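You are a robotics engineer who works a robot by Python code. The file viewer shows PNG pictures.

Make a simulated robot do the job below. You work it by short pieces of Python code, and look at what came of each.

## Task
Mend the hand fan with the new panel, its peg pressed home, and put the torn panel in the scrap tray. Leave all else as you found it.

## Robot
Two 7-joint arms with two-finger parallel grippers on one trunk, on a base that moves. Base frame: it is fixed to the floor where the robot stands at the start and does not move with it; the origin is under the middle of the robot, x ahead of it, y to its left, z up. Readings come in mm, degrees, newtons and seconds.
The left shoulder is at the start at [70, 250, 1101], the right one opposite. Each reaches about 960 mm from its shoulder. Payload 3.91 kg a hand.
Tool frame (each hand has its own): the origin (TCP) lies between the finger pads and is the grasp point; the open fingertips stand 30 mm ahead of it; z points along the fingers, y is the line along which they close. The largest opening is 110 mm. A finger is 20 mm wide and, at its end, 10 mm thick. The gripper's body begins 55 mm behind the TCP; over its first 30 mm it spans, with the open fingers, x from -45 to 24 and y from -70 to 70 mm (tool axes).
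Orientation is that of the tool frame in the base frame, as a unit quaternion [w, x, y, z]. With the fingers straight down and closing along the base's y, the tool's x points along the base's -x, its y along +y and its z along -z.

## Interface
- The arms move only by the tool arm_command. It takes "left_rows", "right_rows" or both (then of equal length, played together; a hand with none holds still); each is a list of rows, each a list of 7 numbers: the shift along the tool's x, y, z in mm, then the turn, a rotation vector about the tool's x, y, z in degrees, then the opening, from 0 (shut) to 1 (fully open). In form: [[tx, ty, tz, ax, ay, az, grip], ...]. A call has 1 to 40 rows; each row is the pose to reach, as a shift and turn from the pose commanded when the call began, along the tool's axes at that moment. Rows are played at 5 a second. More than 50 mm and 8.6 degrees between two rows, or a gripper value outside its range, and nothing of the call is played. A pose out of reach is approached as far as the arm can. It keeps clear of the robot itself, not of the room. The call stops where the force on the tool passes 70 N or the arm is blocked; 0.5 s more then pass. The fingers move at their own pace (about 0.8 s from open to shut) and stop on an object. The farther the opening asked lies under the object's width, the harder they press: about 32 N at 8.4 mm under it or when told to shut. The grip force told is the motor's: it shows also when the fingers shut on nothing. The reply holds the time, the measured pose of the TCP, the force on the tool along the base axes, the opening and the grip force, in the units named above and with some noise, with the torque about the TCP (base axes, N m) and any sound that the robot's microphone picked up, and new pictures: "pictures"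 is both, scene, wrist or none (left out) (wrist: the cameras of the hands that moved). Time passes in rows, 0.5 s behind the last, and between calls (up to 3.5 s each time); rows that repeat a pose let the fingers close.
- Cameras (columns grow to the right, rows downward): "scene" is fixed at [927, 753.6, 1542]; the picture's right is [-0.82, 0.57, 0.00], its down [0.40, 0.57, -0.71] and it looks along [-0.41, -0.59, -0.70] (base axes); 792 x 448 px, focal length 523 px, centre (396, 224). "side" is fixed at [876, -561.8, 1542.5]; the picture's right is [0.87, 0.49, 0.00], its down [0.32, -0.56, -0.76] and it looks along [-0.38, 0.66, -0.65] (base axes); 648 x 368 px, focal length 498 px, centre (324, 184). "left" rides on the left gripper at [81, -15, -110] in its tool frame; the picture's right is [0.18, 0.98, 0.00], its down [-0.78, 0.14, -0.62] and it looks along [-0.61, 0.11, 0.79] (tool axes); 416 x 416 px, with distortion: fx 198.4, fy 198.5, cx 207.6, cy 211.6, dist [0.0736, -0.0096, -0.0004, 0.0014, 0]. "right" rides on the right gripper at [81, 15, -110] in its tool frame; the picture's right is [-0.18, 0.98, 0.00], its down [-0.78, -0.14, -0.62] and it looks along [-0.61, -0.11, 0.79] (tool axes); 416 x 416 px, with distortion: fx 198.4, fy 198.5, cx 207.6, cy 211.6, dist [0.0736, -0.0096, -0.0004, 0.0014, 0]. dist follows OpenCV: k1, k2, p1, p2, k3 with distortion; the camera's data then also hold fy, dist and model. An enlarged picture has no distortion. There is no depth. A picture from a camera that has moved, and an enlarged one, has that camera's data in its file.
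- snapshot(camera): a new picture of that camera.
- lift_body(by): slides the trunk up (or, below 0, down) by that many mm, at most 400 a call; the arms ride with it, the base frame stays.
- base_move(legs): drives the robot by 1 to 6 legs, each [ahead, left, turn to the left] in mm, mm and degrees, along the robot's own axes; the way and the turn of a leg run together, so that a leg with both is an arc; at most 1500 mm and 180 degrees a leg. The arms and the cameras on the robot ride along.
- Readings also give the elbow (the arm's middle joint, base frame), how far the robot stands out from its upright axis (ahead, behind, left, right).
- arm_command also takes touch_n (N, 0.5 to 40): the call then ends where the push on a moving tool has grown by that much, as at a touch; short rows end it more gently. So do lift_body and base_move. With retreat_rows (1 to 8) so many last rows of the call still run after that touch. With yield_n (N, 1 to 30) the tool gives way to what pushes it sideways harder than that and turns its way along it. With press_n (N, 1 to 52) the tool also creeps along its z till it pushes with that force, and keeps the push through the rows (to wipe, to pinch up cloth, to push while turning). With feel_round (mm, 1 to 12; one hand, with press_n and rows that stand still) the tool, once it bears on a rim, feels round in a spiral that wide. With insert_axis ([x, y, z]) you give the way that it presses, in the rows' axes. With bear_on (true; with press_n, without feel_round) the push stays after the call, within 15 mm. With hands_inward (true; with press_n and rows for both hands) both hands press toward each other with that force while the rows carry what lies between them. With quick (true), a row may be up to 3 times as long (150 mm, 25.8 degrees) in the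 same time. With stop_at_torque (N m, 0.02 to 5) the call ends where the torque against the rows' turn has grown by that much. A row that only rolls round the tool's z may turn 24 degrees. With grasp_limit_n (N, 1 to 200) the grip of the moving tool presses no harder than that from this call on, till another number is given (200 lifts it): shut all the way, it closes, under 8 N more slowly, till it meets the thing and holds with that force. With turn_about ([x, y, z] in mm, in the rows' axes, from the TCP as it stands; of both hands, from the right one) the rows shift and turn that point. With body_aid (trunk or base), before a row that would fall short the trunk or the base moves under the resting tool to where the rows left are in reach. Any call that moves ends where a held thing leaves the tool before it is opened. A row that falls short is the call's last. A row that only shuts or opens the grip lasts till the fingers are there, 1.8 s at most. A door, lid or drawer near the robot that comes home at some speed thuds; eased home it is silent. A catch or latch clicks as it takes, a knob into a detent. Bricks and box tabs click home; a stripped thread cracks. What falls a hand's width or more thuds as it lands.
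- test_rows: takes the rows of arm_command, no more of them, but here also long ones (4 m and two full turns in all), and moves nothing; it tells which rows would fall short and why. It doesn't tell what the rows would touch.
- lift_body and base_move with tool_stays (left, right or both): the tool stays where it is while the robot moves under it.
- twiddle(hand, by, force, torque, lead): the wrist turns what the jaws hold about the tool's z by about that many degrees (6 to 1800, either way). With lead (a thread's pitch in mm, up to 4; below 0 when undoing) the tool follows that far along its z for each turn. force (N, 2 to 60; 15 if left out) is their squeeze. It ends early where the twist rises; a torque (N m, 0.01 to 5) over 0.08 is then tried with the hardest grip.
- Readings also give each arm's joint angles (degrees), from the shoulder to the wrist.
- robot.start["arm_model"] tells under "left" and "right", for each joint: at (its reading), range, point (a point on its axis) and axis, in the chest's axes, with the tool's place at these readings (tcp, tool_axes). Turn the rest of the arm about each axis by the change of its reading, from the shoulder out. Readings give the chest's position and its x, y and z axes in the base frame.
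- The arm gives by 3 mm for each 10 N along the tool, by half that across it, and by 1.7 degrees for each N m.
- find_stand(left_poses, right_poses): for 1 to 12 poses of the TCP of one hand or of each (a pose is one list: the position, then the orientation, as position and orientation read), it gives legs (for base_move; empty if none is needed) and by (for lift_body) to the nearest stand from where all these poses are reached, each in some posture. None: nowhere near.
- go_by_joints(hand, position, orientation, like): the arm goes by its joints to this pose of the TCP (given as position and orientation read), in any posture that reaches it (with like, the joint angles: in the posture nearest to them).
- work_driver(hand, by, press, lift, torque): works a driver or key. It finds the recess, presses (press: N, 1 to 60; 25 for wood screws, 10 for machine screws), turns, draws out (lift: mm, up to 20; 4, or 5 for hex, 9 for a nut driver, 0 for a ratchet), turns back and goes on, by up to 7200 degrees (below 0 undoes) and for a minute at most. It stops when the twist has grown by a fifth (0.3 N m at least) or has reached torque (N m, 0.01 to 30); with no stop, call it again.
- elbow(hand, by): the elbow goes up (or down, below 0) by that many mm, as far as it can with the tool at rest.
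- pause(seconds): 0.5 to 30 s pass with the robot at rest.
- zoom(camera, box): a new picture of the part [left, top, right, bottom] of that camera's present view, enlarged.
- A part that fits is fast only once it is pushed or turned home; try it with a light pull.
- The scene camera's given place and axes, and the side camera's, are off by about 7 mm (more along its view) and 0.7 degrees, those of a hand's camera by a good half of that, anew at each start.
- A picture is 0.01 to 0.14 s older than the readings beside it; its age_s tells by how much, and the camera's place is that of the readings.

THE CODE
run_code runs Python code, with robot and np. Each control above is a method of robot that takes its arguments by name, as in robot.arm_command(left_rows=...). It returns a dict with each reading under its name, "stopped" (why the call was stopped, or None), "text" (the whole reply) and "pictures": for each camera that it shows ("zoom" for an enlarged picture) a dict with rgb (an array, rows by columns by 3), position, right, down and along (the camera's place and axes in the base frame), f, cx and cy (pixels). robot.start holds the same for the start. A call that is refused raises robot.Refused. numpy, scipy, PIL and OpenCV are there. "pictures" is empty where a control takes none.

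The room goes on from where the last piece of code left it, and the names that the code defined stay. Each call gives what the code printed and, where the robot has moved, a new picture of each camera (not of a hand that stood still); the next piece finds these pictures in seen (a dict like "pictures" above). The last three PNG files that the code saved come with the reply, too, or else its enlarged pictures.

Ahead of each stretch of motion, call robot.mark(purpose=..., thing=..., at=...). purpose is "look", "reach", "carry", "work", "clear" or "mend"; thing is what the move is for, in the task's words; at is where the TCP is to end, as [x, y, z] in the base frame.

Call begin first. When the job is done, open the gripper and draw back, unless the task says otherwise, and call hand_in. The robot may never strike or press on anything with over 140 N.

Request:
begin()

```text
The code runs in /workdir/runs/start0.
time: 0.0
left_position: [479.6, 506.8, 930.3]
left_orientation: [0.0, 0.0, 1.0, 0.0]
left_contact_force: [-0.5, 0.0, 0.4]
left_moment: [-0.03, -0.03, -0.04]
left_opening: 110.0
left_grasp_force: 0.0
left_joint angles: [-23.1, 108.4, 13.6, 108.7, 103.0, -74.9, 22.8]
left_elbow: [137.8, 627.8, 1214.7]
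right_position: [489.0, -363.8, 981.8]
right_orientation: [-0.002, 0.0, 1.0, 0.001]
right_contact_force: [-0.7, -1.5, -0.8]
right_moment: [0.02, 0.0, 0.03]
right_opening: 110.1
right_grasp_force: 0.0
right_joint angles: [78.7, 68.6, -64.8, 117.1, -87.0, 104.9, -131.9]
right_elbow: [231.1, -613.8, 1077.7]
trunk travel left (down, up): [-536.0, 404.0]
robot x, y, heading: [2.1, -3.6, -0.0]
stands out: [543.0, 290.0, 708.0, 695.0]
chest position: [3.8, 0.3, 1100.7]
chest axes: [[1.0, 0.0, -0.0028], [0.0, 1.0, -0.0003], [0.0028, 0.0003, 1.0]]
at 0 s; pictures: scene, right, left, side
```

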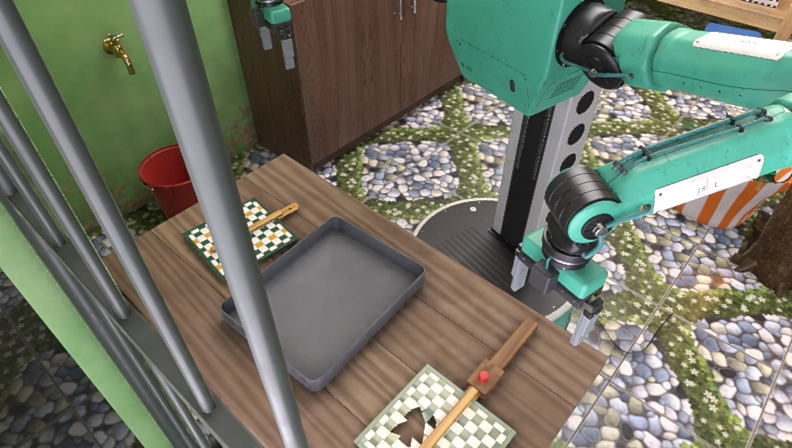

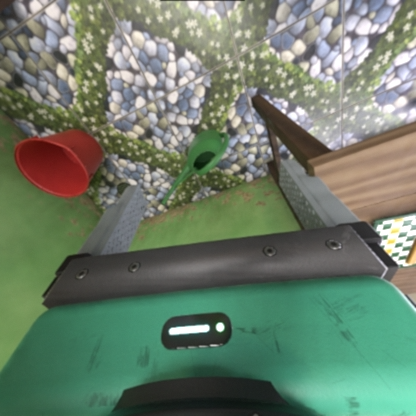

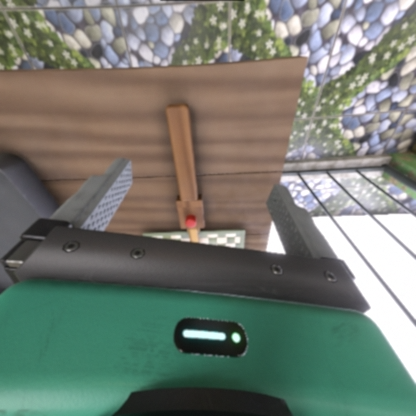

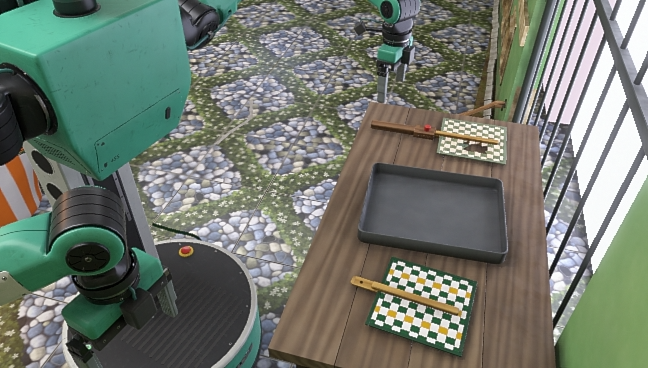

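```python
from PIL import Image
import numpy as np
print(robot.start.keys())
def save(p,name):
    Image.fromarray(p['rgb'].astype(np.uint8)).save(name)
z1=robot.zoom(camera='scene',box=[430,305,560,435])['pictures']['zoom']; save(z1,'z1.png')
z2=robot.zoom(camera='side',box=[360,95,520,175])['pictures']['zoom']; save(z2,'z2.png')
z3=robot.zoom(camera='side',box=[340,250,490,360])['pictures']['zoom']; save(z3,'z3.png')
for z in (z1,z2,z3): print({k:v for k,v in z.items() if k!='rgb'}, z['rgb'].shape)
print(robot.start['arm_model'])
```

```text
dict_keys(['stopped', 'text', 'time', 'left_position', 'left_orientation', 'left_contact_force', 'left_moment', 'left_opening', 'left_grasp_force', 'left_joint angles', 'left_elbow', 'right_position', 'right_orientation', 'right_contact_force', 'right_moment', 'right_opening', 'right_grasp_force', 'right_joint angles', 'right_elbow', 'trunk travel left (down, up)', 'robot x, y, heading', 'stands out', 'chest position', 'chest axes', 'pictures', 'arm_model'])
{'position': array([ 927. ,  753.6, 1542. ]), 'right': array([-0.82  ,  0.5723,  0.    ]), 'down': array([ 0.4002,  0.5734, -0.7148]), 'along': array([-0.4091, -0.5862, -0.6993]), 'f': 1802.2, 'cx': 54.8, 'cy': -279.1, 'age_s': 0.106} (448, 792, 3)
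{'position': array([ 876. , -561.8, 1542.5]), 'right': array([0.8699, 0.4932, 0.    ]), 'down': array([ 0.3194, -0.5634, -0.7619]), 'along': array([-0.3758,  0.6628, -0.6477]), 'f': 2018.5, 'cx': -145.8, 'cy': 382.4, 'age_s': 0.095} (368, 648, 3)
{'position': array([ 876. , -561.8, 1542.5]), 'right': array([0.8699, 0.4932, 0.    ]), 'down': array([ 0.3194, -0.5634, -0.7619]), 'along': array([-0.3758,  0.6628, -0.6477]), 'f': 1667.3, 'cx': 19.6, 'cy': -220.8, 'age_s': 0.095} (368, 648, 3)
{'left': {'at': [-23.07, 108.37, 13.59, 108.71, 103.01, -74.86, 22.83], 'range': [[-66.0, 170.0], [-23.0, 147.0], [-147.0, 147.0], [2.0, 144.0], [-164.0, 164.0], [-115.0, 115.0], [-172.0, 172.0]], 'point': [[66.9, 174.1, 0.6], [66.9, 249.7, 0.6], [81.6, 363.5, 35.5], [135.6, 627.8, 113.4], [249.7, 600.9, 87.3], [473.9, 506.7, 22.7], [474.1, 506.7, -32.3]], 'axis': [[0.0, -1.0, -0.0003], [0.9211, 0.0001, -0.3893], [-0.1227, -0.9489, -0.2906], [-0.1427, 0.3066, -0.9411], [-0.8909, 0.3744, 0.2571], [-0.388, -0.9217, -0.0022], [-0.0048, -0.0004, 1.0]], 'slides': [False, False, False, False, False, False, False], 'tcp': [474.8, 506.8, -167.3], 'tool_axes': [[-1.0, 0.0001, -0.0048], [0.0001, 1.0, 0.0004], [0.0048, 0.0004, -1.0]]}, 'right': {'at': [78.75, 68.58, -64.78, 117.1, -86.97, 104.89, -131.95], 'range': [[-66.0, 170.0], [-23.0, 147.0], [-147.0, 147.0], [2.0, 144.0], [-164.0, 164.0], [-115.0, 115.0], [-172.0, 172.0]], 'point': [[66.9, -174.7, 0.5], [66.9, -250.3, 0.4], [109.9, -362.0, -8.0], [228.4, -616.1, -22.7], [319.5, -544.6, 9.2], [481.9, -364.0, 74.7], [482.1, -363.9, 19.7]], 'axis': [[0.0, -1.0, -0.0003], [-0.1924, 0.0003, -0.9813], [0.3584, -0.9309, -0.0706], [-0.2152, -0.1559, 0.964], [0.6454, 0.7181, 0.2603], [-0.7432, 0.669, -0.0029], [0.0045, 0.0006, -1.0]], 'slides': [False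, False, False, False, False, False, False], 'tcp': [482.7, -363.8, -115.3], 'tool_axes': [[-1.0, 0.0008, -0.0045], [0.0008, 1.0, 0.0006], [0.0045, 0.0006, -1.0]]}}
at 0 s; pictures: z1.png, z2.png, z3.png
```

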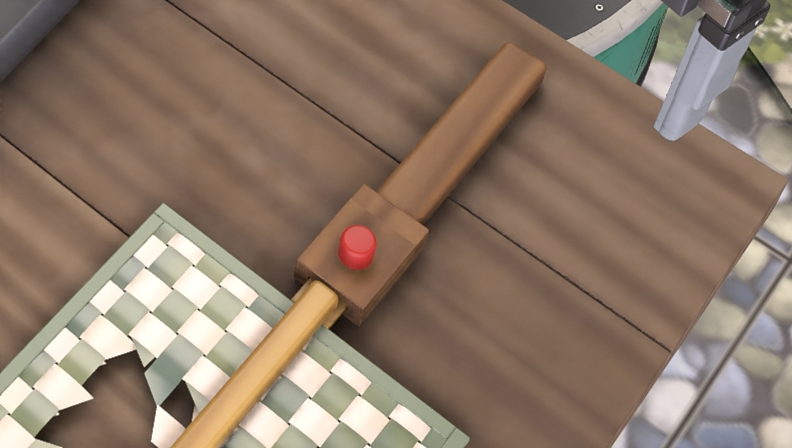

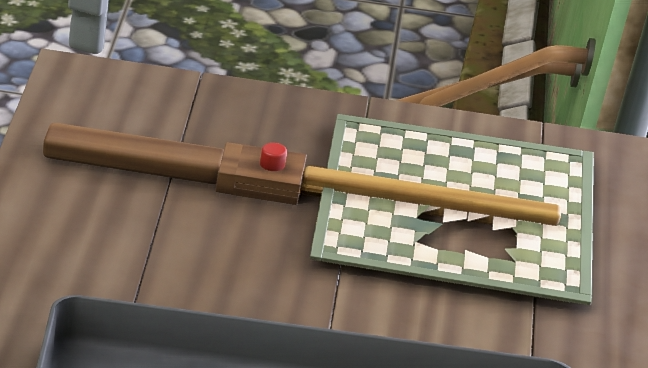

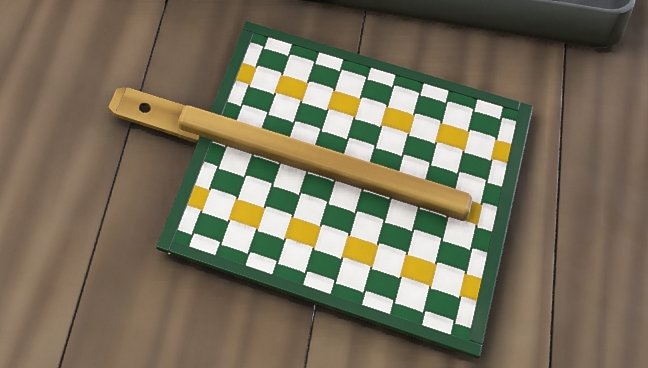

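```python
z4=robot.zoom(camera='scene',box=[455,350,515,405])['pictures']['zoom']; save(z4,'z4.png')
z5=robot.zoom(camera='side',box=[400,112,456,146])['pictures']['zoom']; save(z5,'z5.png')
z6=robot.zoom(camera='scene',box=[180,185,310,285])['pictures']['zoom']; save(z6,'z6.png')
for z in (z4,z5,z6): print({k:v for k,v in z.items() if k in('f','cx','cy')}, z['rgb'].shape)
```

```text
{'f': 4259.8, 'cx': -328.9, 'cy': -1026.3} (448, 792, 3)
{'f': 5394.3, 'cx': -801.6, 'cy': 779.3} (368, 648, 3)
{'f': 2342.9, 'cx': 1072.5, 'cy': 174.7} (448, 792, 3)
at 0 s; pictures: z4.png, z5.png, z6.png
```

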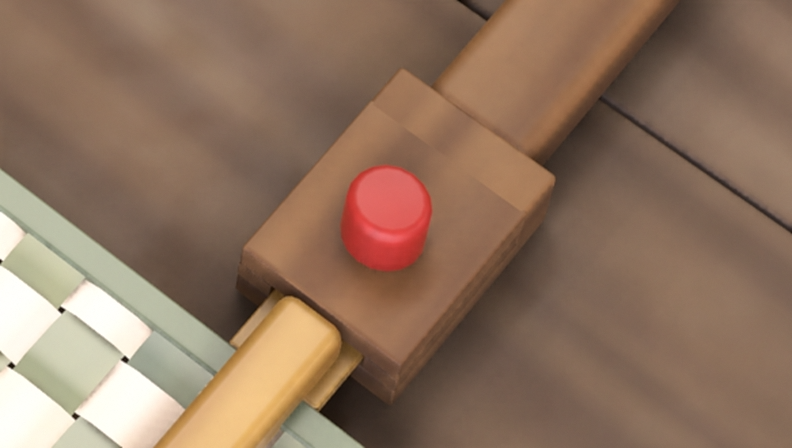

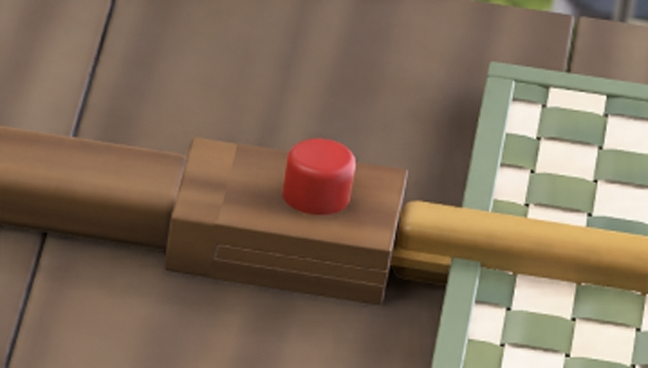

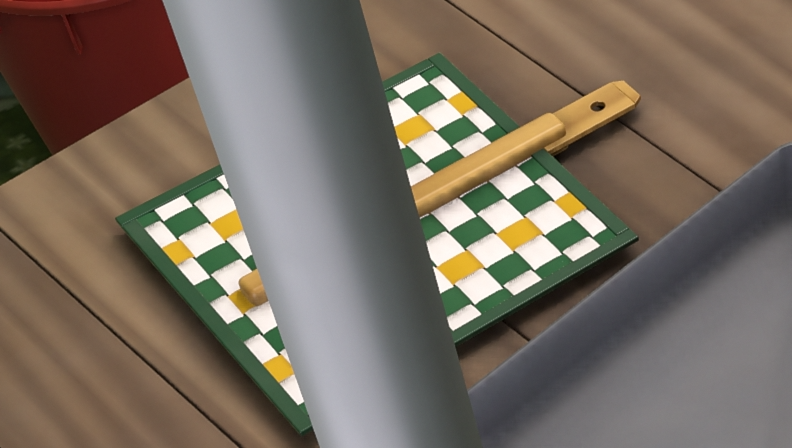

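```python
import cv2
from scipy.spatial.transform import Rotation as R
np.set_printoptions(precision=2,suppress=True,linewidth=150)
def ray(p,uv):
    if 'dist' in p and p['dist'] is not None:
        K=np.array([[p['f'],0,p['cx']],[0,p.get('fy',p['f']),p['cy']],[0,0,1.]])
        x,y=cv2.undistortPoints(np.array([[uv]],float),K,np.array(p['dist'],float))[0,0]
    else:
        x=(uv[0]-p['cx'])/p['f']; y=(uv[1]-p['cy'])/p['f']
    d=np.array(p['right'])*x+np.array(p['down'])*y+np.array(p['along'])
    return np.array(p['position'],float),d/np.linalg.norm(d)
def tri(*obs):
    A=np.zeros((3,3));b=np.zeros(3);rs=[ray(p,uv) for p,uv in obs]
    for o,d in rs:
        M=np.eye(3)-np.outer(d,d);A+=M;b+=M@o
    X=np.linalg.solve(A,b)
    return X,np.array([np.linalg.norm(np.cross(X-o,d)) for o,d in rs])
def onz(p,uv,z):
    o,d=ray(p,uv);return o+d*(z-o[2])/d[2]
def proj(p,X):
    v=np.array(X,float)-p['position'];c=np.array([v@p['right'],v@p['down'],v@p['along']])
    if 'dist' in p and p['dist'] is not None:
        K=np.array([[p['f'],0,p['cx']],[0,p.get('fy',p['f']),p['cy']],[0,0,1.]])
        return cv2.projectPoints(c[None],np.zeros(3),np.zeros(3),K,np.array(p['dist'],float))[0][0,0]
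    return np.array([p['cx']+p['f']*c[0]/c[2],p['cy']+p['f']*c[1]/c[2]])
print('peg top',tri((z4,(389,198)),(z5,(322,155))))
print('sock -x,-y',tri((z4,(403,69)),(z5,(171,218))))
print('sock -x,+y',tri((z4,(555,177)),(z5,(194,139))))
print('sock +x,-y',tri((z4,(243,248)),(z5,(391,251))))
print('sock +x,+y',tri((z4,(400,367)),(z5,(408,170))))
print('sock +x,-y bottom',tri((z4,(236,287)),(z5,(383,303))))
print('torn corner',tri((z1,(163,204)),(z2,(311,257))))
print('torn corner',tri((z1,(469,438)),(z2,(337,114))))
print('hole',tri((z6,(598,106)),(z3,(145,107.5))))
print('new c1',tri((z6,(441,53)),(z3,(157,247))))
print('new c2',tri((z6,(638,237)),(z3,(247,22))))
print('new c3',tri((z6,(115,219)),(z3,(481,355))))
S=robot.start['pictures']
print('table corner',tri((S['scene'],(284,153)),(S['side'],(269,348))))
print('table corner',tri((z1,(787,180)),(z2,(43,50)),(S['left'],(308,57))))
z7=robot.zoom(camera='left',box=[130,90,260,250])['pictures']['zoom']; save(z7,'z7.png')
print({k:v for k,v in z7.items() if k!='rgb'})
z8=robot.zoom(camera='scene',box=[500,240,620,350])['pictures']['zoom']; save(z8,'z8.png')
z9=robot.zoom(camera='side',box=[350,40,440,110])['pictures']['zoom']; save(z9,'z9.png')
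```

```text
peg top (array([583.16, 496.95, 828.27]), array([2.55, 2.55]))
sock -x,-y (array([556.22, 473.12, 815.36]), array([2.59, 2.59]))
sock -x,+y (array([548.45, 507.07, 815.57]), array([2.45, 2.45]))
sock +x,-y (array([606.62, 484.77, 816.19]), array([2.62, 2.62]))
sock +x,+y (array([598.4 , 519.34, 815.93]), array([2.69, 2.69]))
sock +x,-y bottom (array([606.71, 484.78, 801.47]), array([2.45, 2.45]))
torn corner (array([635.66, 425.78, 809.09]), array([2.37, 2.37]))
torn corner (array([597.13, 584.67, 809.15]), array([3.04, 3.04]))
hole (array([650.64, -21.94, 810.69]), array([1.6, 1.6]))
new c1 (array([694.83, -98.27, 809.93]), array([1.2, 1.2]))
new c2 (array([674.29,  63.33, 810.12]), array([1.58, 1.58]))
new c3 (array([857.5 , -76.27, 811.05]), array([1.39, 1.39]))
table corner (array([ 573.48, -213.03,  801.82]), array([0.19, 0.19]))
table corner (array([386.34, 579.92, 800.35]), array([1.94, 4.19, 4.  ]))
{'position': array([ 399. ,  491.4, 1039.8]), 'right': array([-0.18,  0.98, -0.  ]), 'down': array([0.78, 0.14, 0.61]), 'along': array([ 0.61,  0.11, -0.79]), 'f': 526.6, 'cx': 240.9, 'cy': 314.3, 'age_s': 0.078}
at 0 s; pictures: z7.png, z8.png, z9.png
```

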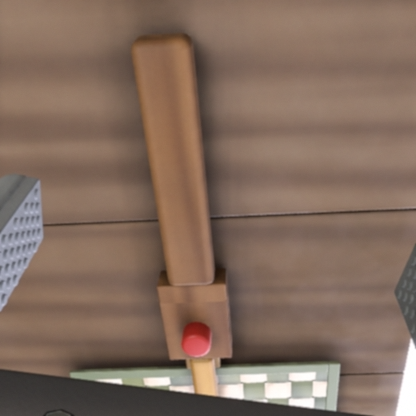

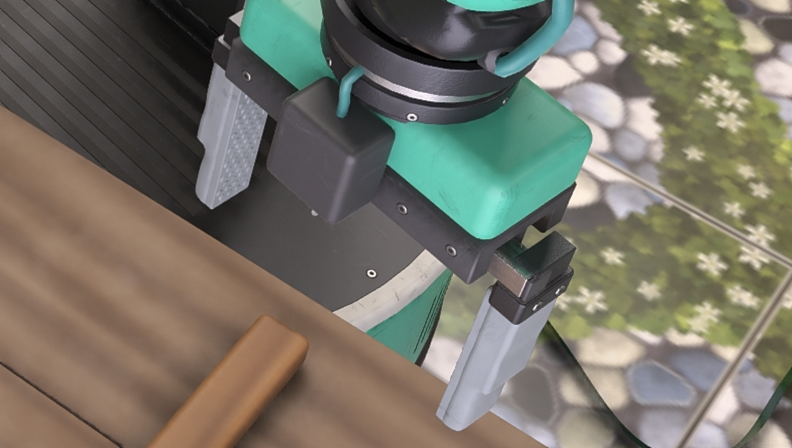

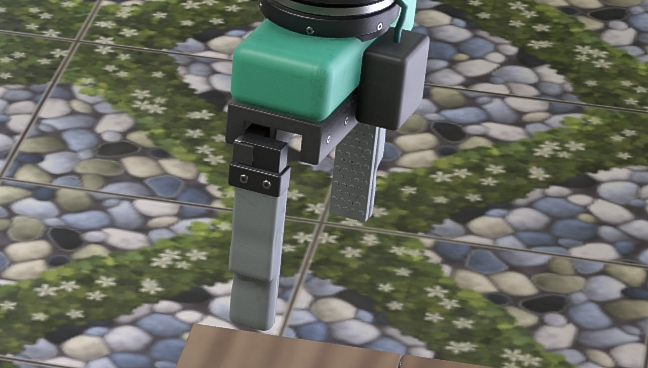

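```python
a=np.radians(13.3);U=np.array([np.cos(a),np.sin(a),0]);V=np.array([-np.sin(a),np.cos(a),0]);Z=np.array([0,0,1.])
def uvz(X): return np.array([X@U,X@V,X[2]])
za=robot.zoom(camera='side',box=[330,90,648,368])['pictures']['zoom']; save(za,'za.png')
zb=robot.zoom(camera='scene',box=[0,170,480,448])['pictures']['zoom']; save(zb,'zb.png')
zc=robot.zoom(camera='side',box=[420,0,648,180])['pictures']['zoom']; save(zc,'zc.png')
for n,uv in [('tree',(735,262)),('tree2',(780,295)),('stripe',(725,228)),('base edge',(415,235)),('cable',(560,335))]:
    print(n,onz(S['scene'],uv,0))
print('far corner',uvz(onz(S['side'],(539,126),800)),uvz(onz(S['side'],(555,367),800)))
```

```text
tree [-944.03  397.3     0.  ]
tree2 [-925.78  582.89    0.  ]
stripe [-1090.01   268.31     0.  ]
base edge [  -2.24 -440.89    0.  ]
cable [-126.29  237.11    0.  ]
far corner [962.08 479.72 800.  ] [ 962.04 -241.58  800.  ]
at 0 s; pictures: za.png, zb.png, zc.png
```

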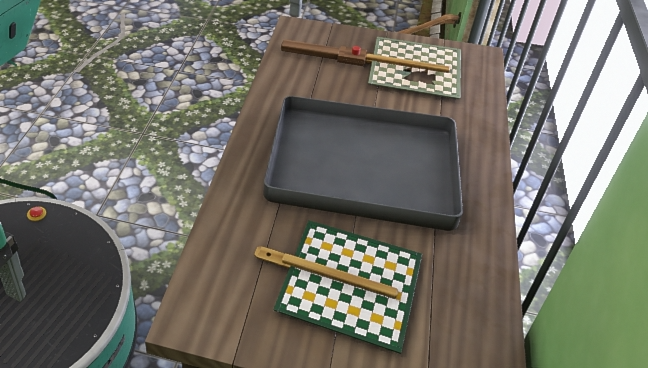

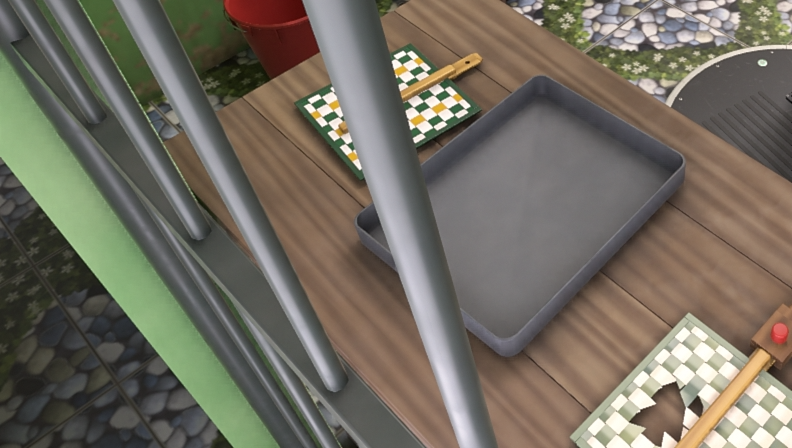

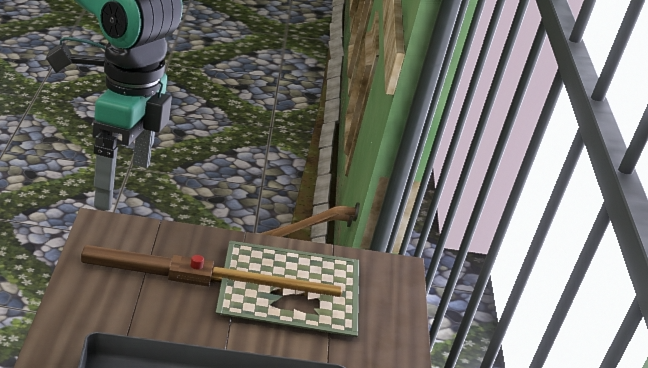

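```python
zd=robot.zoom(camera='side',box=[110,130,360,290])['pictures']['zoom']; save(zd,'zd.png')
ze=robot.zoom(camera='scene',box=[470,220,792,448])['pictures']['zoom']; save(ze,'ze.png')
zf=robot.zoom(camera='left',box=[0,0,416,200])['pictures']['zoom']; save(zf,'zf.png')
for uv in [(153,226),(180,233),(205,243)]: print(onz(S['side'],uv,5))
for uv in [(548,325),(570,355)]: print(onz(S['scene'],uv,5))
```

```text
[-522.07  401.66    5.  ]
[-391.55  427.4     5.  ]
[-261.02  434.9     5.  ]
[-119.52  186.15    5.  ]
[-90.86 312.32   5.  ]
at 0 s; pictures: zd.png, ze.png, zf.png
```

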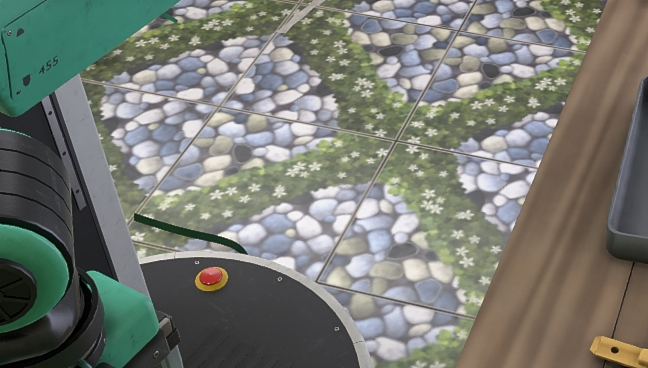

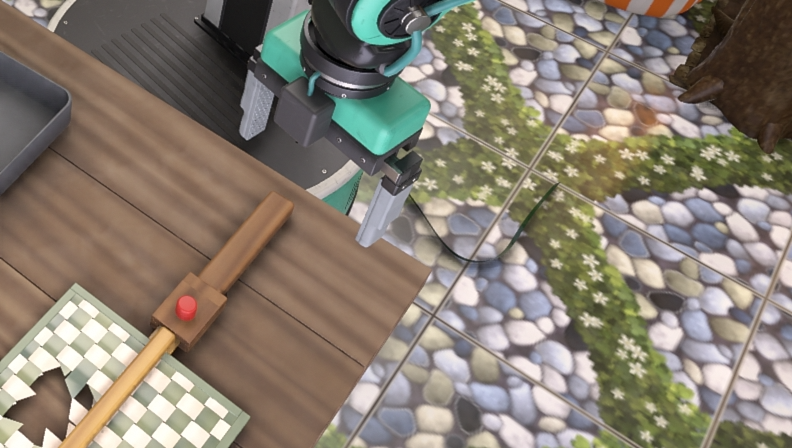

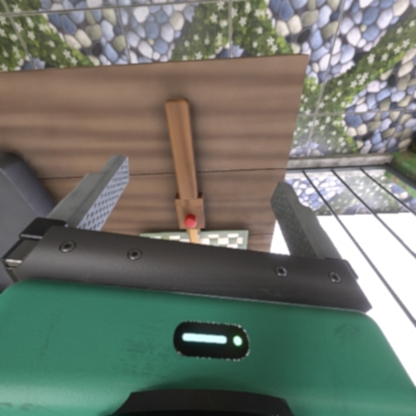

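```python
print('strip end',tri((zd,(135,217)),(ze,(557,186))))
# tray rim corners
for n,p,q in [('-u-v',(541,76),(266,184)),('-u+v',(685,158),(287,98)),('+u+v',(509,349),(455,119)),('+u-v',(356,220),(461,214))]:
    X,e=tri((zb,p),(za,q));print('tray',n,X,uvz(X),e)
# fingertips (expected: x 479.6, y 506.8 +-60, z 900.3)
for y in (-65,-55,55,65):
    for x in (-10,10):
        P=np.array([479.6+x,506.8+y,900.3]);print(x,y,proj(z8,P),proj(z9,P),proj(zf,P))
print('box',tri((z8,(335,221)),(z9,(417,113))),tri((z8,(267,172)),(z9,(395,129))),tri((z8,(353,150)),(z9,(428,40))),tri((z8,(285,100)),(z9,(405,52))))
zg=robot.zoom(camera='scene',box=[340,350,530,448])['pictures']['zoom']; save(zg,'zg.png')
zh=robot.zoom(camera='side',box=[345,265,405,300])['pictures']['zoom']; save(zh,'zh.png')
zi=robot.zoom(camera='scene',box=[250,195,310,232])['pictures']['zoom']; save(zi,'zi.png')
```

```text
strip end (array([-525.7 ,  408.16,    2.41]), array([4.92, 4.92]))
tray -u-v [596.73  76.49 834.61] [598.32 -62.84 834.61] [2.22 2.22]
tray -u+v [533.97 281.97 834.59] [584.51 151.56 834.59] [0.87 0.87]
tray +u+v [803.01 371.85 832.43] [867.01 177.15 832.43] [1.55 1.55]
tray +u-v [864.25 157.67 837.91] [877.34 -45.38 837.91] [0.86 0.86]
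-10 -65 [239.67 186.78] [251.06 319.69] [120.52 156.21]
10 -65 [201.73 210.36] [290.08 330.66] [122.49 180.86]
-10 -55 [258.36 203.62] [259.88 310.12] [135.14 158.6 ]
10 -55 [220.33 227.54] [298.73 320.98] [136.  182.9]
-10 55 [483.23 406.32] [350.94 211.3 ] [282.94 182.71]
10 55 [444.39 434.56] [388.15 220.98] [273.37 203.64]
-10 65 [505.61 426.49] [358.72 202.86] [295.29 184.72]
10 65 [466.71 455.19] [395.79 212.44] [284.92 205.38]
box (array([514.81, 511.66, 986.25]), array([0.52, 0.52])) (array([516.66, 484.54, 988.55]), array([3.14, 3.14])) (array([ 516.03,  510.84, 1022.59]), array([0.63, 0.63])) (array([ 517.29,  484.37, 1025.7 ]), array([3.48, 3.48]))
at 0 s; pictures: zg.png, zh.png, zi.png
```

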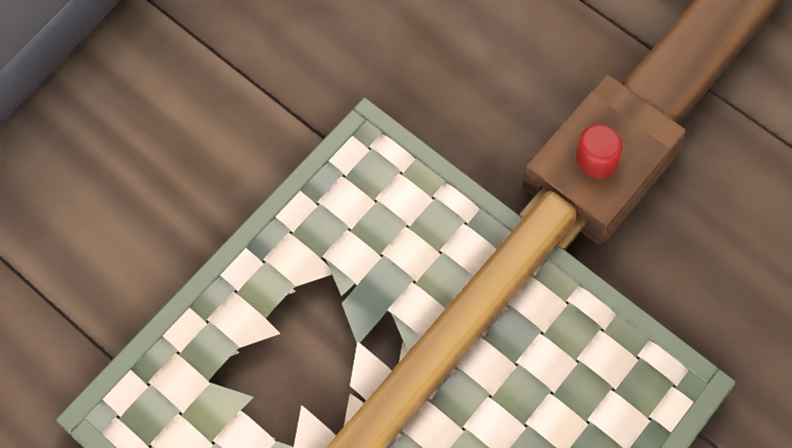

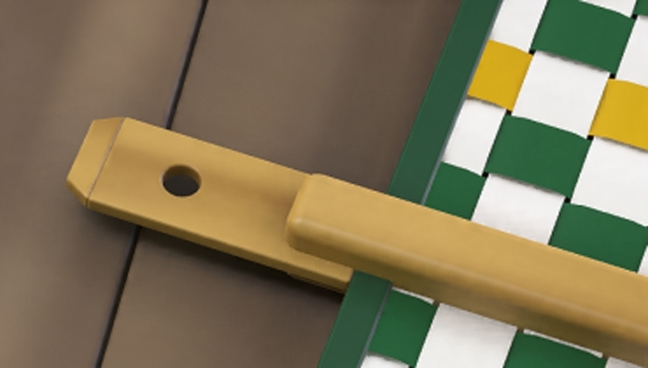

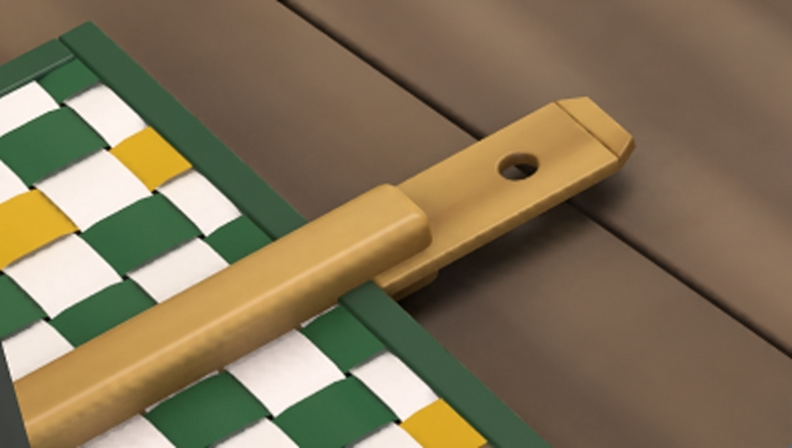

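```python
from PIL import ImageDraw
def big(p,s=2): 
    im=Image.fromarray(p['rgb'].astype(np.uint8));return im.resize((im.width*s,im.height*s),Image.LANCZOS)
def hcat(ims,name):
    W=sum(i.width for i in ims);H=max(i.height for i in ims);o=Image.new('RGB',(W,H));x=0
    for i in ims:o.paste(i,(x,0));x+=i.width
    o.save(name)
def zoom(cam,box):
    r=robot.zoom(camera=cam,box=[int(round(b)) for b in box]);p=r['pictures']['zoom'];p['cam']=cam;p['reply']={k:v for k,v in r.items() if k!='pictures'};return p
fl1=zoom('left',[50,140,150,240]);fl2=zoom('left',[255,170,355,270])
fr1=zoom('right',[65,170,165,270]);fr2=zoom('right',[265,140,365,240])
hcat([big(fl1,1),big(fl2,1)],'a.png');hcat([big(fr1,1),big(fr2,1)],'b.png')
sr=zoom('scene',[225,0,325,80]);save(sr,'c.png')
print(fl1['reply'])
with np.printoptions(precision=5):
    for p in (fl1,fl2,S['left'],fr1,fr2,S['right']): print({k:v for k,v in p.items() if k not in('rgb','reply')})
```

```text
{'stopped': None, 'text': '4.21 times; it has an f, cx and cy of its own', '4.21 times; it has an f, cx and cy of its own': ''}
{'position': array([ 399. ,  491.4, 1039.8]), 'right': array([-0.1774,  0.9841, -0.0001]), 'down': array([0.7761, 0.1399, 0.6149]), 'along': array([ 0.6051,  0.109 , -0.7886]), 'f': 836.1, 'cx': 647.8, 'cy': 297.0, 'age_s': 0.078, 'cam': 'left'}
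{'position': array([ 399. ,  491.4, 1039.8]), 'right': array([-0.1774,  0.9841, -0.0001]), 'down': array([0.7761, 0.1399, 0.6149]), 'along': array([ 0.6051,  0.109 , -0.7886]), 'f': 833.5, 'cx': -188.9, 'cy': 173.2, 'age_s': 0.078, 'cam': 'left'}
{'position': array([ 399. ,  491.4, 1039.8]), 'right': array([-0.1774,  0.9841, -0.0001]), 'down': array([0.7761, 0.1399, 0.6149]), 'along': array([ 0.6051,  0.109 , -0.7886]), 'f': 198.4, 'cx': 207.6, 'cy': 211.6, 'fy': 198.5, 'dist': array([ 0.0736, -0.0096, -0.0004,  0.0014,  0.    ]), 'model': 'radial', 'age_s': 0.078}
{'position': array([ 406. , -349.2, 1091.7]), 'right': array([ 0.1786,  0.984 , -0.0014]), 'down': array([ 0.7756, -0.1399,  0.6156]), 'along': array([ 0.6054, -0.111 , -0.7881]), 'f': 832.2, 'cx': 586.8, 'cy': 173.2, 'age_s': 0.093, 'cam': 'right'}
{'position': array([ 406. , -349.2, 1091.7]), 'right': array([ 0.1786,  0.984 , -0.0014]), 'down': array([ 0.7756, -0.1399,  0.6156]), 'along': array([ 0.6054, -0.111 , -0.7881]), 'f': 836.7, 'cx': -229.3, 'cy': 296.9, 'age_s': 0.093, 'cam': 'right'}
{'position': array([ 406. , -349.2, 1091.7]), 'right': array([ 0.1786,  0.984 , -0.0014]), 'down': array([ 0.7756, -0.1399,  0.6156]), 'along': array([ 0.6054, -0.111 , -0.7881]), 'f': 198.4, 'cx': 207.6, 'cy': 211.6, 'fy': 198.5, 'dist': array([ 0.0736, -0.0096, -0.0004,  0.0014,  0.    ]), 'model': 'radial', 'age_s': 0.093}
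at 0 s; pictures: a.png, b.png, c.png
```

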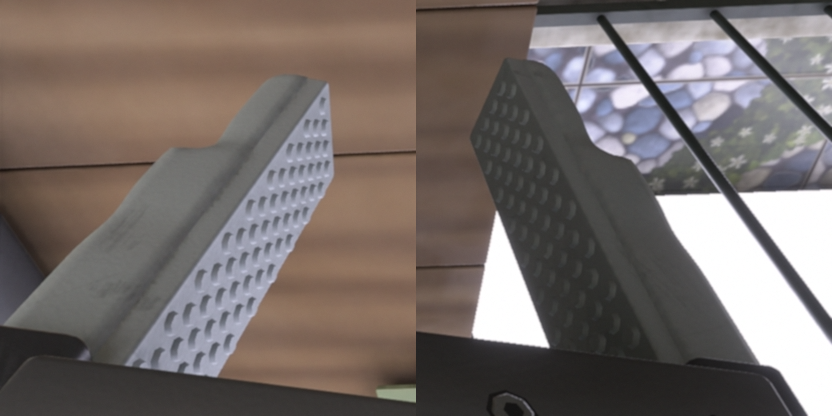

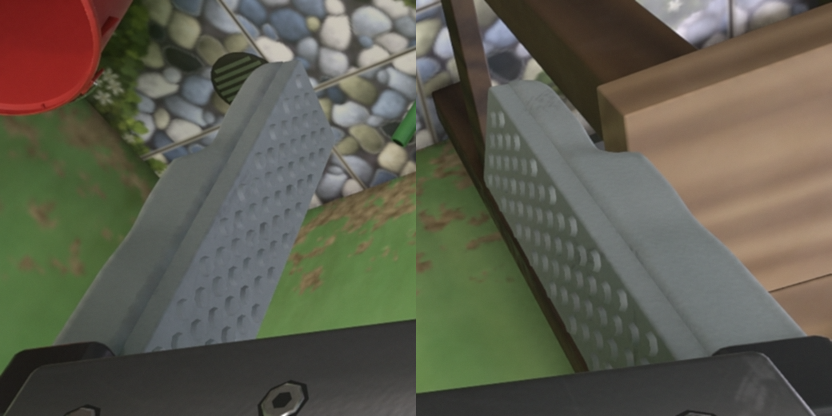

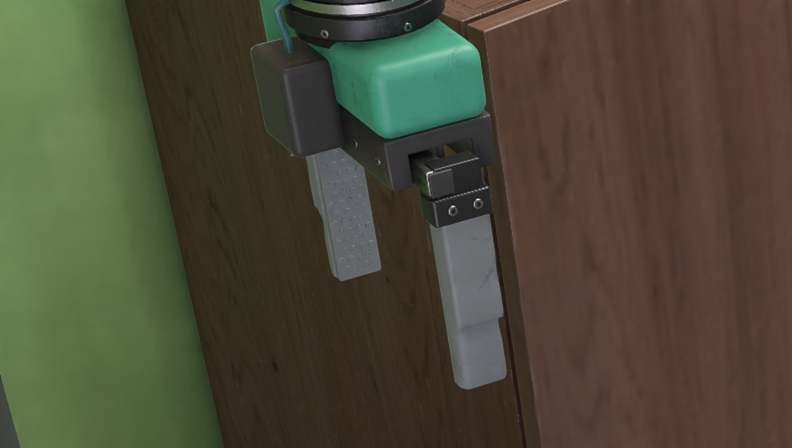

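```python
from scipy.optimize import least_squares
for k in S: S[k]['cam']=k
for p,c in [(z1,'scene'),(z2,'side'),(z3,'side'),(z4,'scene'),(z5,'side'),(z6,'scene'),(z7,'left'),(z8,'scene'),(z9,'side'),(za,'side'),(zb,'scene'),(zc,'side'),(zd,'side'),(ze,'scene'),(zf,'left'),(zg,'scene'),(zh,'side'),(zi,'scene')]: p['cam']=c
def q2R(q): return R.from_quat([q[1],q[2],q[3],q[0]]).as_matrix()
def R2q(M):
    q=R.from_matrix(M).as_quat();return [float(q[3]),float(q[0]),float(q[1]),float(q[2])]
CAMS=['scene','side','left','right']
CORR={c:np.zeros(6) for c in CAMS}
def camR(p):
    M=np.array([p['right'],p['down'],p['along']]).T;u,_,vt=np.linalg.svd(M);return u@vt
def cor(p,c=None):
    c=CORR[p['cam']] if c is None else c
    M=camR(p);q=dict(p);q['position']=np.array(p['position'])+M@c[:3]
    M2=M@R.from_rotvec(np.radians(c[3:])).as_matrix();q['right'],q['down'],q['along']=M2.T;return q
st=robot.start
def toolpt(h,loc,r=st): return np.array(r[h+'_position'])+q2R(r[h+'_orientation'])@np.array(loc,float)
FIX=[ # picture, world point, uv, sigma px
(fl1,toolpt('left',(10,-55,30)),(329,83),2),(fl1,toolpt('left',(-10,-55,30)),(333,177),2),
(fl2,toolpt('left',(10,55,30)),(506-416,58),2),(fl2,toolpt('left',(-10,55,30)),(470-416,136),2),
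(fr1,toolpt('right',(10,-55,30)),(298,60),2),(fr1,toolpt('right',(-10,-55,30)),(334,138),2),
(fr2,toolpt('right',(10,55,30)),(489-416,87),2),(fr2,toolpt('right',(-10,55,30)),(485-416,180),2),
(sr,toolpt('right',(10,-55,30)),(381,269),2),(sr,toolpt('right',(-10,-55,30)),(342,281),2),
(z8,toolpt('left',(10,-55,30)),(249,186),2),(z8,toolpt('left',(-10,-55,30)),(211,209),2),
(z9,toolpt('left',(10,55,30)),(330,211),2),(z9,toolpt('left',(-10,55,30)),(367,221),2),
]
OBS={
'peg':[(z4,(389,198),3),(z5,(322,155),3)],
's--':[(z4,(403,69),3),(z5,(171,218),3),(z7,(158,286),1.5)],
's-+':[(z4,(555,177),3),(z5,(194,139),3),(z7,(226.5,284),1.5)],
's+-':[(z4,(243,248),3),(z5,(391,251),3),(z7,(169,360),1.5)],
's++':[(z4,(400,367),3),(z5,(408,170),3),(z7,(232,358),1.5)],
't--':[(z1,(163,204),1.5),(z2,(311,257),1.5),(z7,(70,372),1.5)],
't-+':[(z1,(469,438),1.5),(z2,(337,114),1.5),(z7,(340,364),1.5)],
't+-':[(zg,(57,420),2),(z2,(591,297),1.5)],
'hole':[(zi,(518,166),2),(zh,(182,180),2)],
'n--':[(z6,(441,53),1.5),(z3,(157,247),1.5)],
'n-+':[(z6,(638,237),1.5),(z3,(247,22),1.5)],
'n+-':[(z6,(115,219),1.5),(z3,(481,355),1.5)],
'T--':[(S['scene'],(284,153),1),(za,(146,343),1.5),(fr2,(624-416,115),3)],
'T-+':[(z1,(787,180),2),(z2,(43,50),2),(zf,(309,54.5),1)],
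'strip':[(zd,(135,217),3),(ze,(557,186),3)],
}
PTS={}
def BA(verbose=True):
    names=list(OBS)
    x0=np.concatenate([CORR[c] for c in CAMS]+[tri(*[(cor(p),uv) for p,uv,s in OBS[n]])[0] for n in names])
    def res(x,lab=None):
        C={c:x[6*i:6*i+6] for i,c in enumerate(CAMS)};r=[];cache={}
        def cp(p):
            if id(p) not in cache: cache[id(p)]=cor(p,C[p['cam']])
            return cache[id(p)]
        for c in CAMS:
            s=np.array([5,5,8,.5,.5,.5])*(1 if c in('scene','side') else .6);r.append(C[c]/s)
        for p,X,uv,s in FIX:
            e=proj(cp(p),X)-uv;r.append(e/s)
            if lab is not None: lab.append(('fix',p['cam'],e))
        for j,n in enumerate(names):
            for p,uv,s in OBS[n]:
                e=proj(cp(p),x[24+3*j:27+3*j])-uv;r.append(e/s)
                if lab is not None: lab.append((n,p['cam'],e))
        return np.concatenate(r)
    sol=least_squares(res,x0,loss='soft_l1');x=sol.x;lab=[];res(x,lab)
    sd=np.sqrt(np.diag(np.linalg.inv(sol.jac.T@sol.jac)))
    for i,c in enumerate(CAMS): CORR[c]=x[6*i:6*i+6];print(c,CORR[c])
    for j,n in enumerate(names): PTS[n]=x[24+3*j:27+3*j];print(n,PTS[n],uvz(PTS[n]),'sd',sd[24+3*j:27+3*j])
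    if verbose:
        for l in lab:
            if np.linalg.norm(l[2])>1.5: print(l)
BA()
```

```text
scene [ 2.45  5.97 -8.4   0.02 -0.06  0.06]
side [-0.25  0.61 -4.01 -0.    0.42  0.07]
left [ 3.79  0.81  2.95 -0.09  0.09 -0.09]
right [-0.04  1.84  3.06 -0.08  0.04 -0.05]
peg [589.25 505.22 827.04] [689.67 356.12 827.04] sd [0.77 0.69 1.03]
s-- [562.21 481.35 814.07] [657.87 339.1  814.07] sd [0.68 0.6  0.91]
s-+ [554.51 515.62 814.44] [658.26 374.22 814.44] sd [0.68 0.64 0.95]
s+- [612.76 492.74 814.81] [709.68 338.56 814.81] sd [0.76 0.66 0.97]
s++ [604.71 527.66 814.75] [709.87 374.39 814.75] sd [0.75 0.63 0.98]
t-- [641.42 433.53 807.05] [723.95 274.34 807.05] sd [0.88 0.75 1.1 ]
t-+ [603.88 593.16 808.22] [724.14 438.33 808.22] sd [0.83 0.76 1.14]
t+- [801.39 472.48 810.76] [888.59 275.44 810.76] sd [1.28 0.98 1.6 ]
hole [654.9  -17.91 807.74] [ 633.22 -168.09  807.74] sd [0.89 1.29 1.17]
n-- [699.07 -95.22 806.92] [ 658.42 -253.49  806.92] sd [1.07 1.61 1.48]
n-+ [678.93  68.   807.29] [676.37 -90.01 807.29] sd [1.01 1.33 1.36]
n+- [862.99 -73.76 807.85] [ 822.87 -270.31  807.85] sd [1.22 1.76 1.85]
T-- [ 577.51 -212.17  798.09] [ 513.21 -339.33  798.09] sd [1.44 1.52 2.04]
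T-+ [390.5  587.15 798.18] [515.1  481.57 798.18] sd [0.86 0.94 1.63]
strip [-515.05  416.72    3.86] [-405.37  524.03    3.86] sd [11.65  4.94 13.15]
('fix', 'left', array([-0.16, -2.53]))
('fix', 'left', array([1.33, 2.45]))
('fix', 'left', array([ 0.38, -1.71]))
('fix', 'left', array([-1.22,  4.8 ]))
('fix', 'right', array([-0.43, -2.02]))
('fix', 'right', array([1.43, 3.27]))
('fix', 'right', array([-0.1 , -2.04]))
('fix', 'right', array([-0.61,  2.57]))
('fix', 'scene', array([-1.55, -0.  ]))
at 0 s; pictures: none, as the robot has not moved
```

```python
def T(*obs): return tri(*[(cor(p),uv) for p,uv in obs])
def OZ(p,uv,z): return onz(cor(p),uv,z)
a_new=np.arctan2(*(PTS['n+-']-PTS['n--'])[[1,0]]);print('new angle',np.degrees(a_new),np.degrees(np.arctan2(*(PTS['n-+']-PTS['n--'])[[1,0]]))-90)
a_new=np.radians(7.25);Un=np.array([np.cos(a_new),np.sin(a_new),0]);Vn=np.cross(Z,Un)
def nf(X): d=X-PTS['hole'];return np.array([d@Un,d@Vn,X[2]])
for n,p,q in [('tongue c -',(554,101),(86,205)),('tongue c +',(618,157),(126,118)),('tip-',(586,97),(67,182)),('tip+',(635,141),(95,120)),('rib top near',(397,200),(305,199))]:
    X,e=T((zi,p),(zh,q));print(n,nf(X),e)
X,e=T((z6,(247,281)),(z3,(467,201)));print('rib far',nf(X),e)
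for q in [(163,180),(201,181)]: print('hole edge',nf(OZ(zh,q,807.7)))
for q in [(288,246),(640,356)]: print('rib base -',nf(OZ(zh,q,807.7)))
for q in [(430,246),(60,448)]: print('rib base +',nf(OZ(zi,q,807.7)))
for zz in (814,816,818):
    print(zz,'rib top far edge + (side)',nf(OZ(zh,(318,175),zz)),nf(OZ(zh,(648,275),zz)),nf(OZ(z3,(470,194),zz)),' - (scene)',nf(OZ(zi,(385,184),zz)),nf(OZ(zi,(22,382),zz)))
print('n++',nf(OZ(z3,(533,104),807.5)))
for q in [(284,165),(355,168)]: print('peg edge',uvz(OZ(z5,q,826)))
print('torn rib end',uvz(OZ(z2,(558,209),817)),'handle end',uvz(OZ(z1,(528,55),813)),uvz(OZ(z7,(162,38),813)))
print('t++',uvz(OZ(z2,(594,152),808)),uvz(OZ(z2,(591,297),808)),uvz(OZ(zg,(57,420),808)))
for n,p,q in [('-u-v',(541,76),(266,184)),('-u+v',(685,158),(287,98)),('+u+v',(509,349),(455,119)),('+u-v',(356,220),(461,214))]:
    X,e=T((zb,p),(za,q));print('tray',n,X,uvz(X),e)
for p in [(580,95),(660,140),(650,204),(560,298),(480,338),(380,247),(450,150),(510,97)]: print(uvz(OZ(zb,p,832)))
for n,p,q in [('a',(335,221),(417,113)),('b',(267,172),(395,129)),('c',(353,150),(428,40)),('d',(285,100),(405,52))]:
    print('box',T((z8,p),(z9,q))[0]-st['left_position'])
h1=zoom('side',[335,0,445,110]);save(h1,'a.png')
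h2=zoom('scene',[480,140,700,350]);save(h2,'b.png')
```

```text
new angle 7.460718968894905 7.035419911818423
tongue c - [-14.29 -10.72 806.74] [0.09 0.09]
tongue c + [-13.89   9.55 807.63] [0.04 0.04]
tip- [-18.91  -7.51 807.09] [0.01 0.01]
tip+ [-18.87   7.48 806.99] [0.1 0.1]
rib top near [ 22.7   -0.63 813.76] [0.38 0.38]
rib far [176.42  -0.72 815.43] [0.09 0.09]
hole edge [ -3.24  -1.18 807.7 ]
hole edge [  3.04   1.13 807.7 ]
rib base - [ 21.61  -6.65 807.7 ]
rib base - [ 84.51  -6.24 807.7 ]
rib base + [ 22.39   6.7  807.7 ]
rib base + [ 94.07   6.64 807.7 ]
814 rib top far edge + (side) [ 22.87   5.2  814.  ] [ 81.99   5.93 814.  ] [177.22   5.35 814.  ]  - (scene) [ 22.52  -5.08 814.  ] [ 93.05  -4.6  814.  ]
816 rib top far edge + (side) [ 23.23   3.63 816.  ] [ 82.18   4.35 816.  ] [177.15   3.77 816.  ]  - (scene) [ 23.48  -3.03 816.  ] [ 93.82  -2.56 816.  ]
818 rib top far edge + (side) [ 23.58   2.05 818.  ] [ 82.37   2.77 818.  ] [177.08   2.2  818.  ]  - (scene) [ 24.44  -0.99 818.  ] [ 94.58  -0.52 818.  ]
n++ [199.03  83.76 807.5 ]
peg edge [681.53 350.83 826.  ]
peg edge [697.91 354.27 826.  ]
torn rib end [866.44 353.49 817.  ] handle end [545.17 357.25 813.  ] [543.44 357.7  813.  ]
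t++ [889.66 439.9  808.  ] [888.69 279.59 808.  ] [888.17 274.39 808.  ]
tray -u-v [600.96  81.6  832.02] [603.61 -58.84 832.02] [0.54 0.54]
tray -u+v [538.79 289.01 832.59] [590.82 157.31 832.59] [1.22 1.22]
tray +u+v [809.6  378.74 830.27] [875.01 182.33 830.27] [1.18 1.18]
tray +u-v [870.51 162.42 835.14] [884.53 -42.19 835.14] [1.31 1.31]
[595.93   0.03 832.  ]
[587.09 118.69 832.  ]
[663.08 170.17 832.  ]
[805.88 180.18 832.  ]
[884.8  155.09 832.  ]
[885.93   2.16 832.  ]
[755.37 -47.43 832.  ]
[653.94 -59.99 832.  ]
box [40.92 13.71 55.68]
box [ 42.58 -13.52  57.85]
box [42.09 13.   92.21]
box [ 43.14 -13.57  95.19]
at 0 s; pictures: a.png, b.png
```

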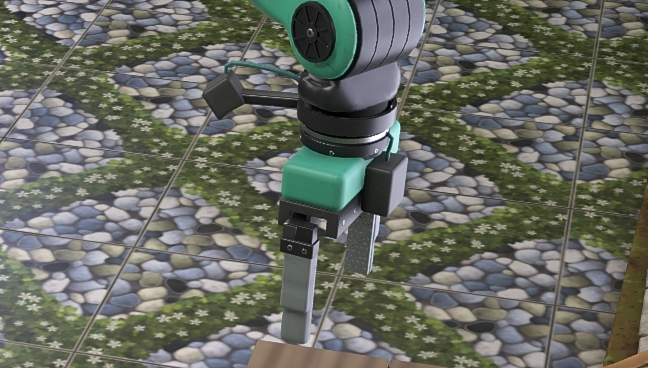

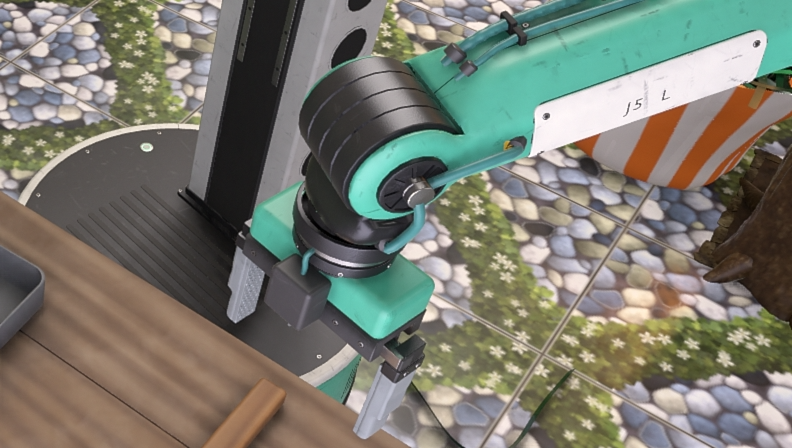

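```python
def show(r,hands=('left','right')):
    print('t',r.get('time'),'stopped:',r.get('stopped'))
    for h in hands:
        if h+'_position' in r:
            print(h,'uvz',uvz(np.array(r[h+'_position'])),'q',r[h+'_orientation'],'F',uvz(np.array(r[h+'_contact_force'])),'M',r[h+'_moment'],'open',r[h+'_opening'],'grip',r[h+'_grasp_force']);print('   j',r[h+'_joint angles'],'elbow',uvz(np.array(r[h+'_elbow'])))
robot.mark(purpose='reach',thing='hand fan',at=[693,135,982])
r=robot.base_move(legs=[[142,204,28]],tool_stays='left')
print(r['text']);show(r)
```

```text
time: 5.0
left_position: [477.7, 509.7, 929.3]
left_orientation: [-0.001, -0.005, 1.0, 0.0]
left_contact_force: [0.2, 0.8, 0.7]
left_moment: [-0.02, 0.0, 0.01]
left_opening: 110.0
left_grasp_force: 0.0
left_joint angles: [-54.6, 146.6, 50.4, 117.7, 109.8, -62.1, 47.2]
left_elbow: [233.4, 734.7, 1288.6]
right_position: [668.0, 26.6, 981.3]
right_orientation: [-0.001, -0.193, 0.981, -0.001]
right_contact_force: [-0.2, -0.4, 0.1]
right_moment: [-0.03, -0.02, -0.01]
right_opening: 110.1
right_grasp_force: 0.0
right_joint angles: [78.7, 68.6, -64.8, 117.2, -87.0, 104.9, -131.9]
right_elbow: [524.6, -304.4, 1076.6]
trunk travel left (down, up): [-536.0, 404.0]
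robot x, y, heading: [74.8, 178.4, 22.2]
stands out: [549.0, 290.0, 540.0, 697.0]
chest position: [82.0, 177.7, 1101.3]
chest axes: [[0.9251, 0.3798, -0.0034], [-0.3798, 0.9251, 0.0007], [0.0034, 0.0006, 1.0]]
cut short: leg 1
t 5.0 stopped: None
left uvz [582.14 386.13 929.3 ] q [-0.001, -0.005, 1.0, 0.0] F [0.38 0.73 0.7 ] M [-0.02, 0.0, 0.01] open 110.0 grip 0.0
   j [-54.6, 146.6, 50.4, 117.7, 109.8, -62.1, 47.2] elbow [ 396.16  661.3  1288.6 ]
right uvz [ 656.2  -127.79  981.3 ] q [-0.001, -0.193, 0.981, -0.001] F [-0.29 -0.34  0.1 ] M [-0.03, -0.02, -0.01] open 110.1 grip 0.0
   j [78.7, 68.6, -64.8, 117.2, -87.0, 104.9, -131.9] elbow [ 440.5  -416.92 1076.6 ]
at 5 s; pictures: scene, right, side
```

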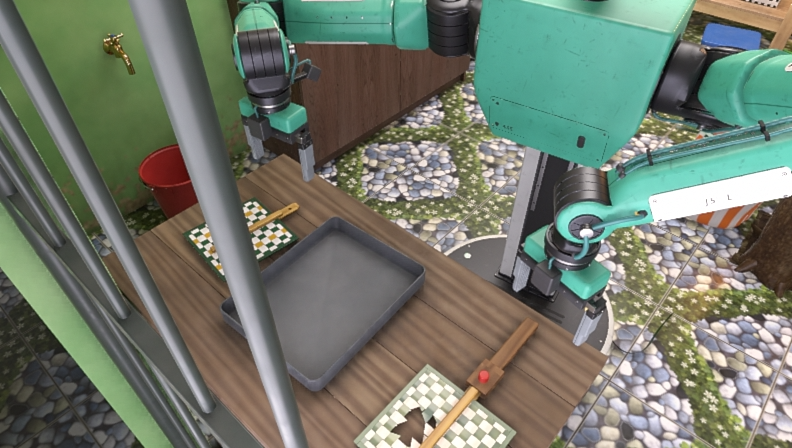

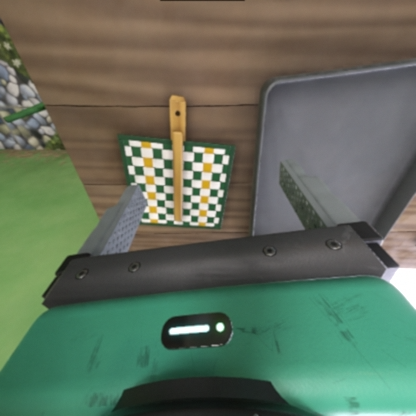

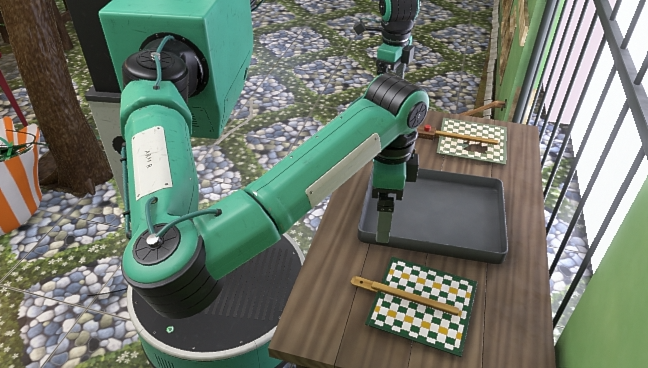

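```python
last=r
n1=zoom('right',[110,85,250,235]);big(n1,2).save('a.png')
n2=zoom('right',[143,85,213,155]);big(n2,2).save('b.png')
n3=zoom('right',[143,165,213,235]);big(n3,2).save('c.png')
def pose(r,h): return np.array(r[h+'_position'],float),q2R(r[h+'_orientation'])
def W(u,v,z): return u*U+v*V+z*Z
def Rt(xang,tilt=0):
    # fingers down, tool x (camera side) at heading xang; tilt>0 leans the wrist to the camera side
    x=np.array([np.cos(np.radians(xang)),np.sin(np.radians(xang)),0]);z=-Z;y=np.cross(z,x)
    return np.array([x,y,z]).T@R.from_rotvec([0,-np.radians(tilt),0]).as_matrix()
def rel(P0,P1,g):
    p0,R0=P0;p1,R1=P1
    return [float(v) for v in R0.T@(p1-p0)]+[float(v) for v in np.degrees(R.from_matrix(R0.T@R1).as_rotvec())]+[float(g)]
RR=Rt(13.3,14);print(RR)
def tip2tcp(tip,M): return tip-30*M[:,2]
P0=pose(r,'right')
rows=[rel(P0,(W(720,100,940),Rt(110,7)),.5),rel(P0,(W(780,300,900),Rt(30,14)),.5),rel(P0,(tip2tcp(W(780,356,811),RR),RR),.5),rel(P0,(tip2tcp(W(826,356,811),RR),RR),.5)]
print(robot.test_rows(right_rows=rows)['text'])
```

```text
[[ 0.94  0.23 -0.24]
 [ 0.22 -0.97 -0.06]
 [-0.24  0.   -0.97]]
right hand would fall short: row 3, 4 (row 3: joint 7 at its end (1 is at the shoulder); short by 29.0 mm and 122.0 degrees; no clear posture reaches the last pose from here; it does with the base 100.0 mm ahead and 0.0 to the left; it does with the tool turned by [25.0, -16.0, -5.0] degrees about the base axes; with body_aid the robot looks for a place from which the rows are in reach)
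at 5 s; pictures: scene, side, a.png, b.png, c.png
```

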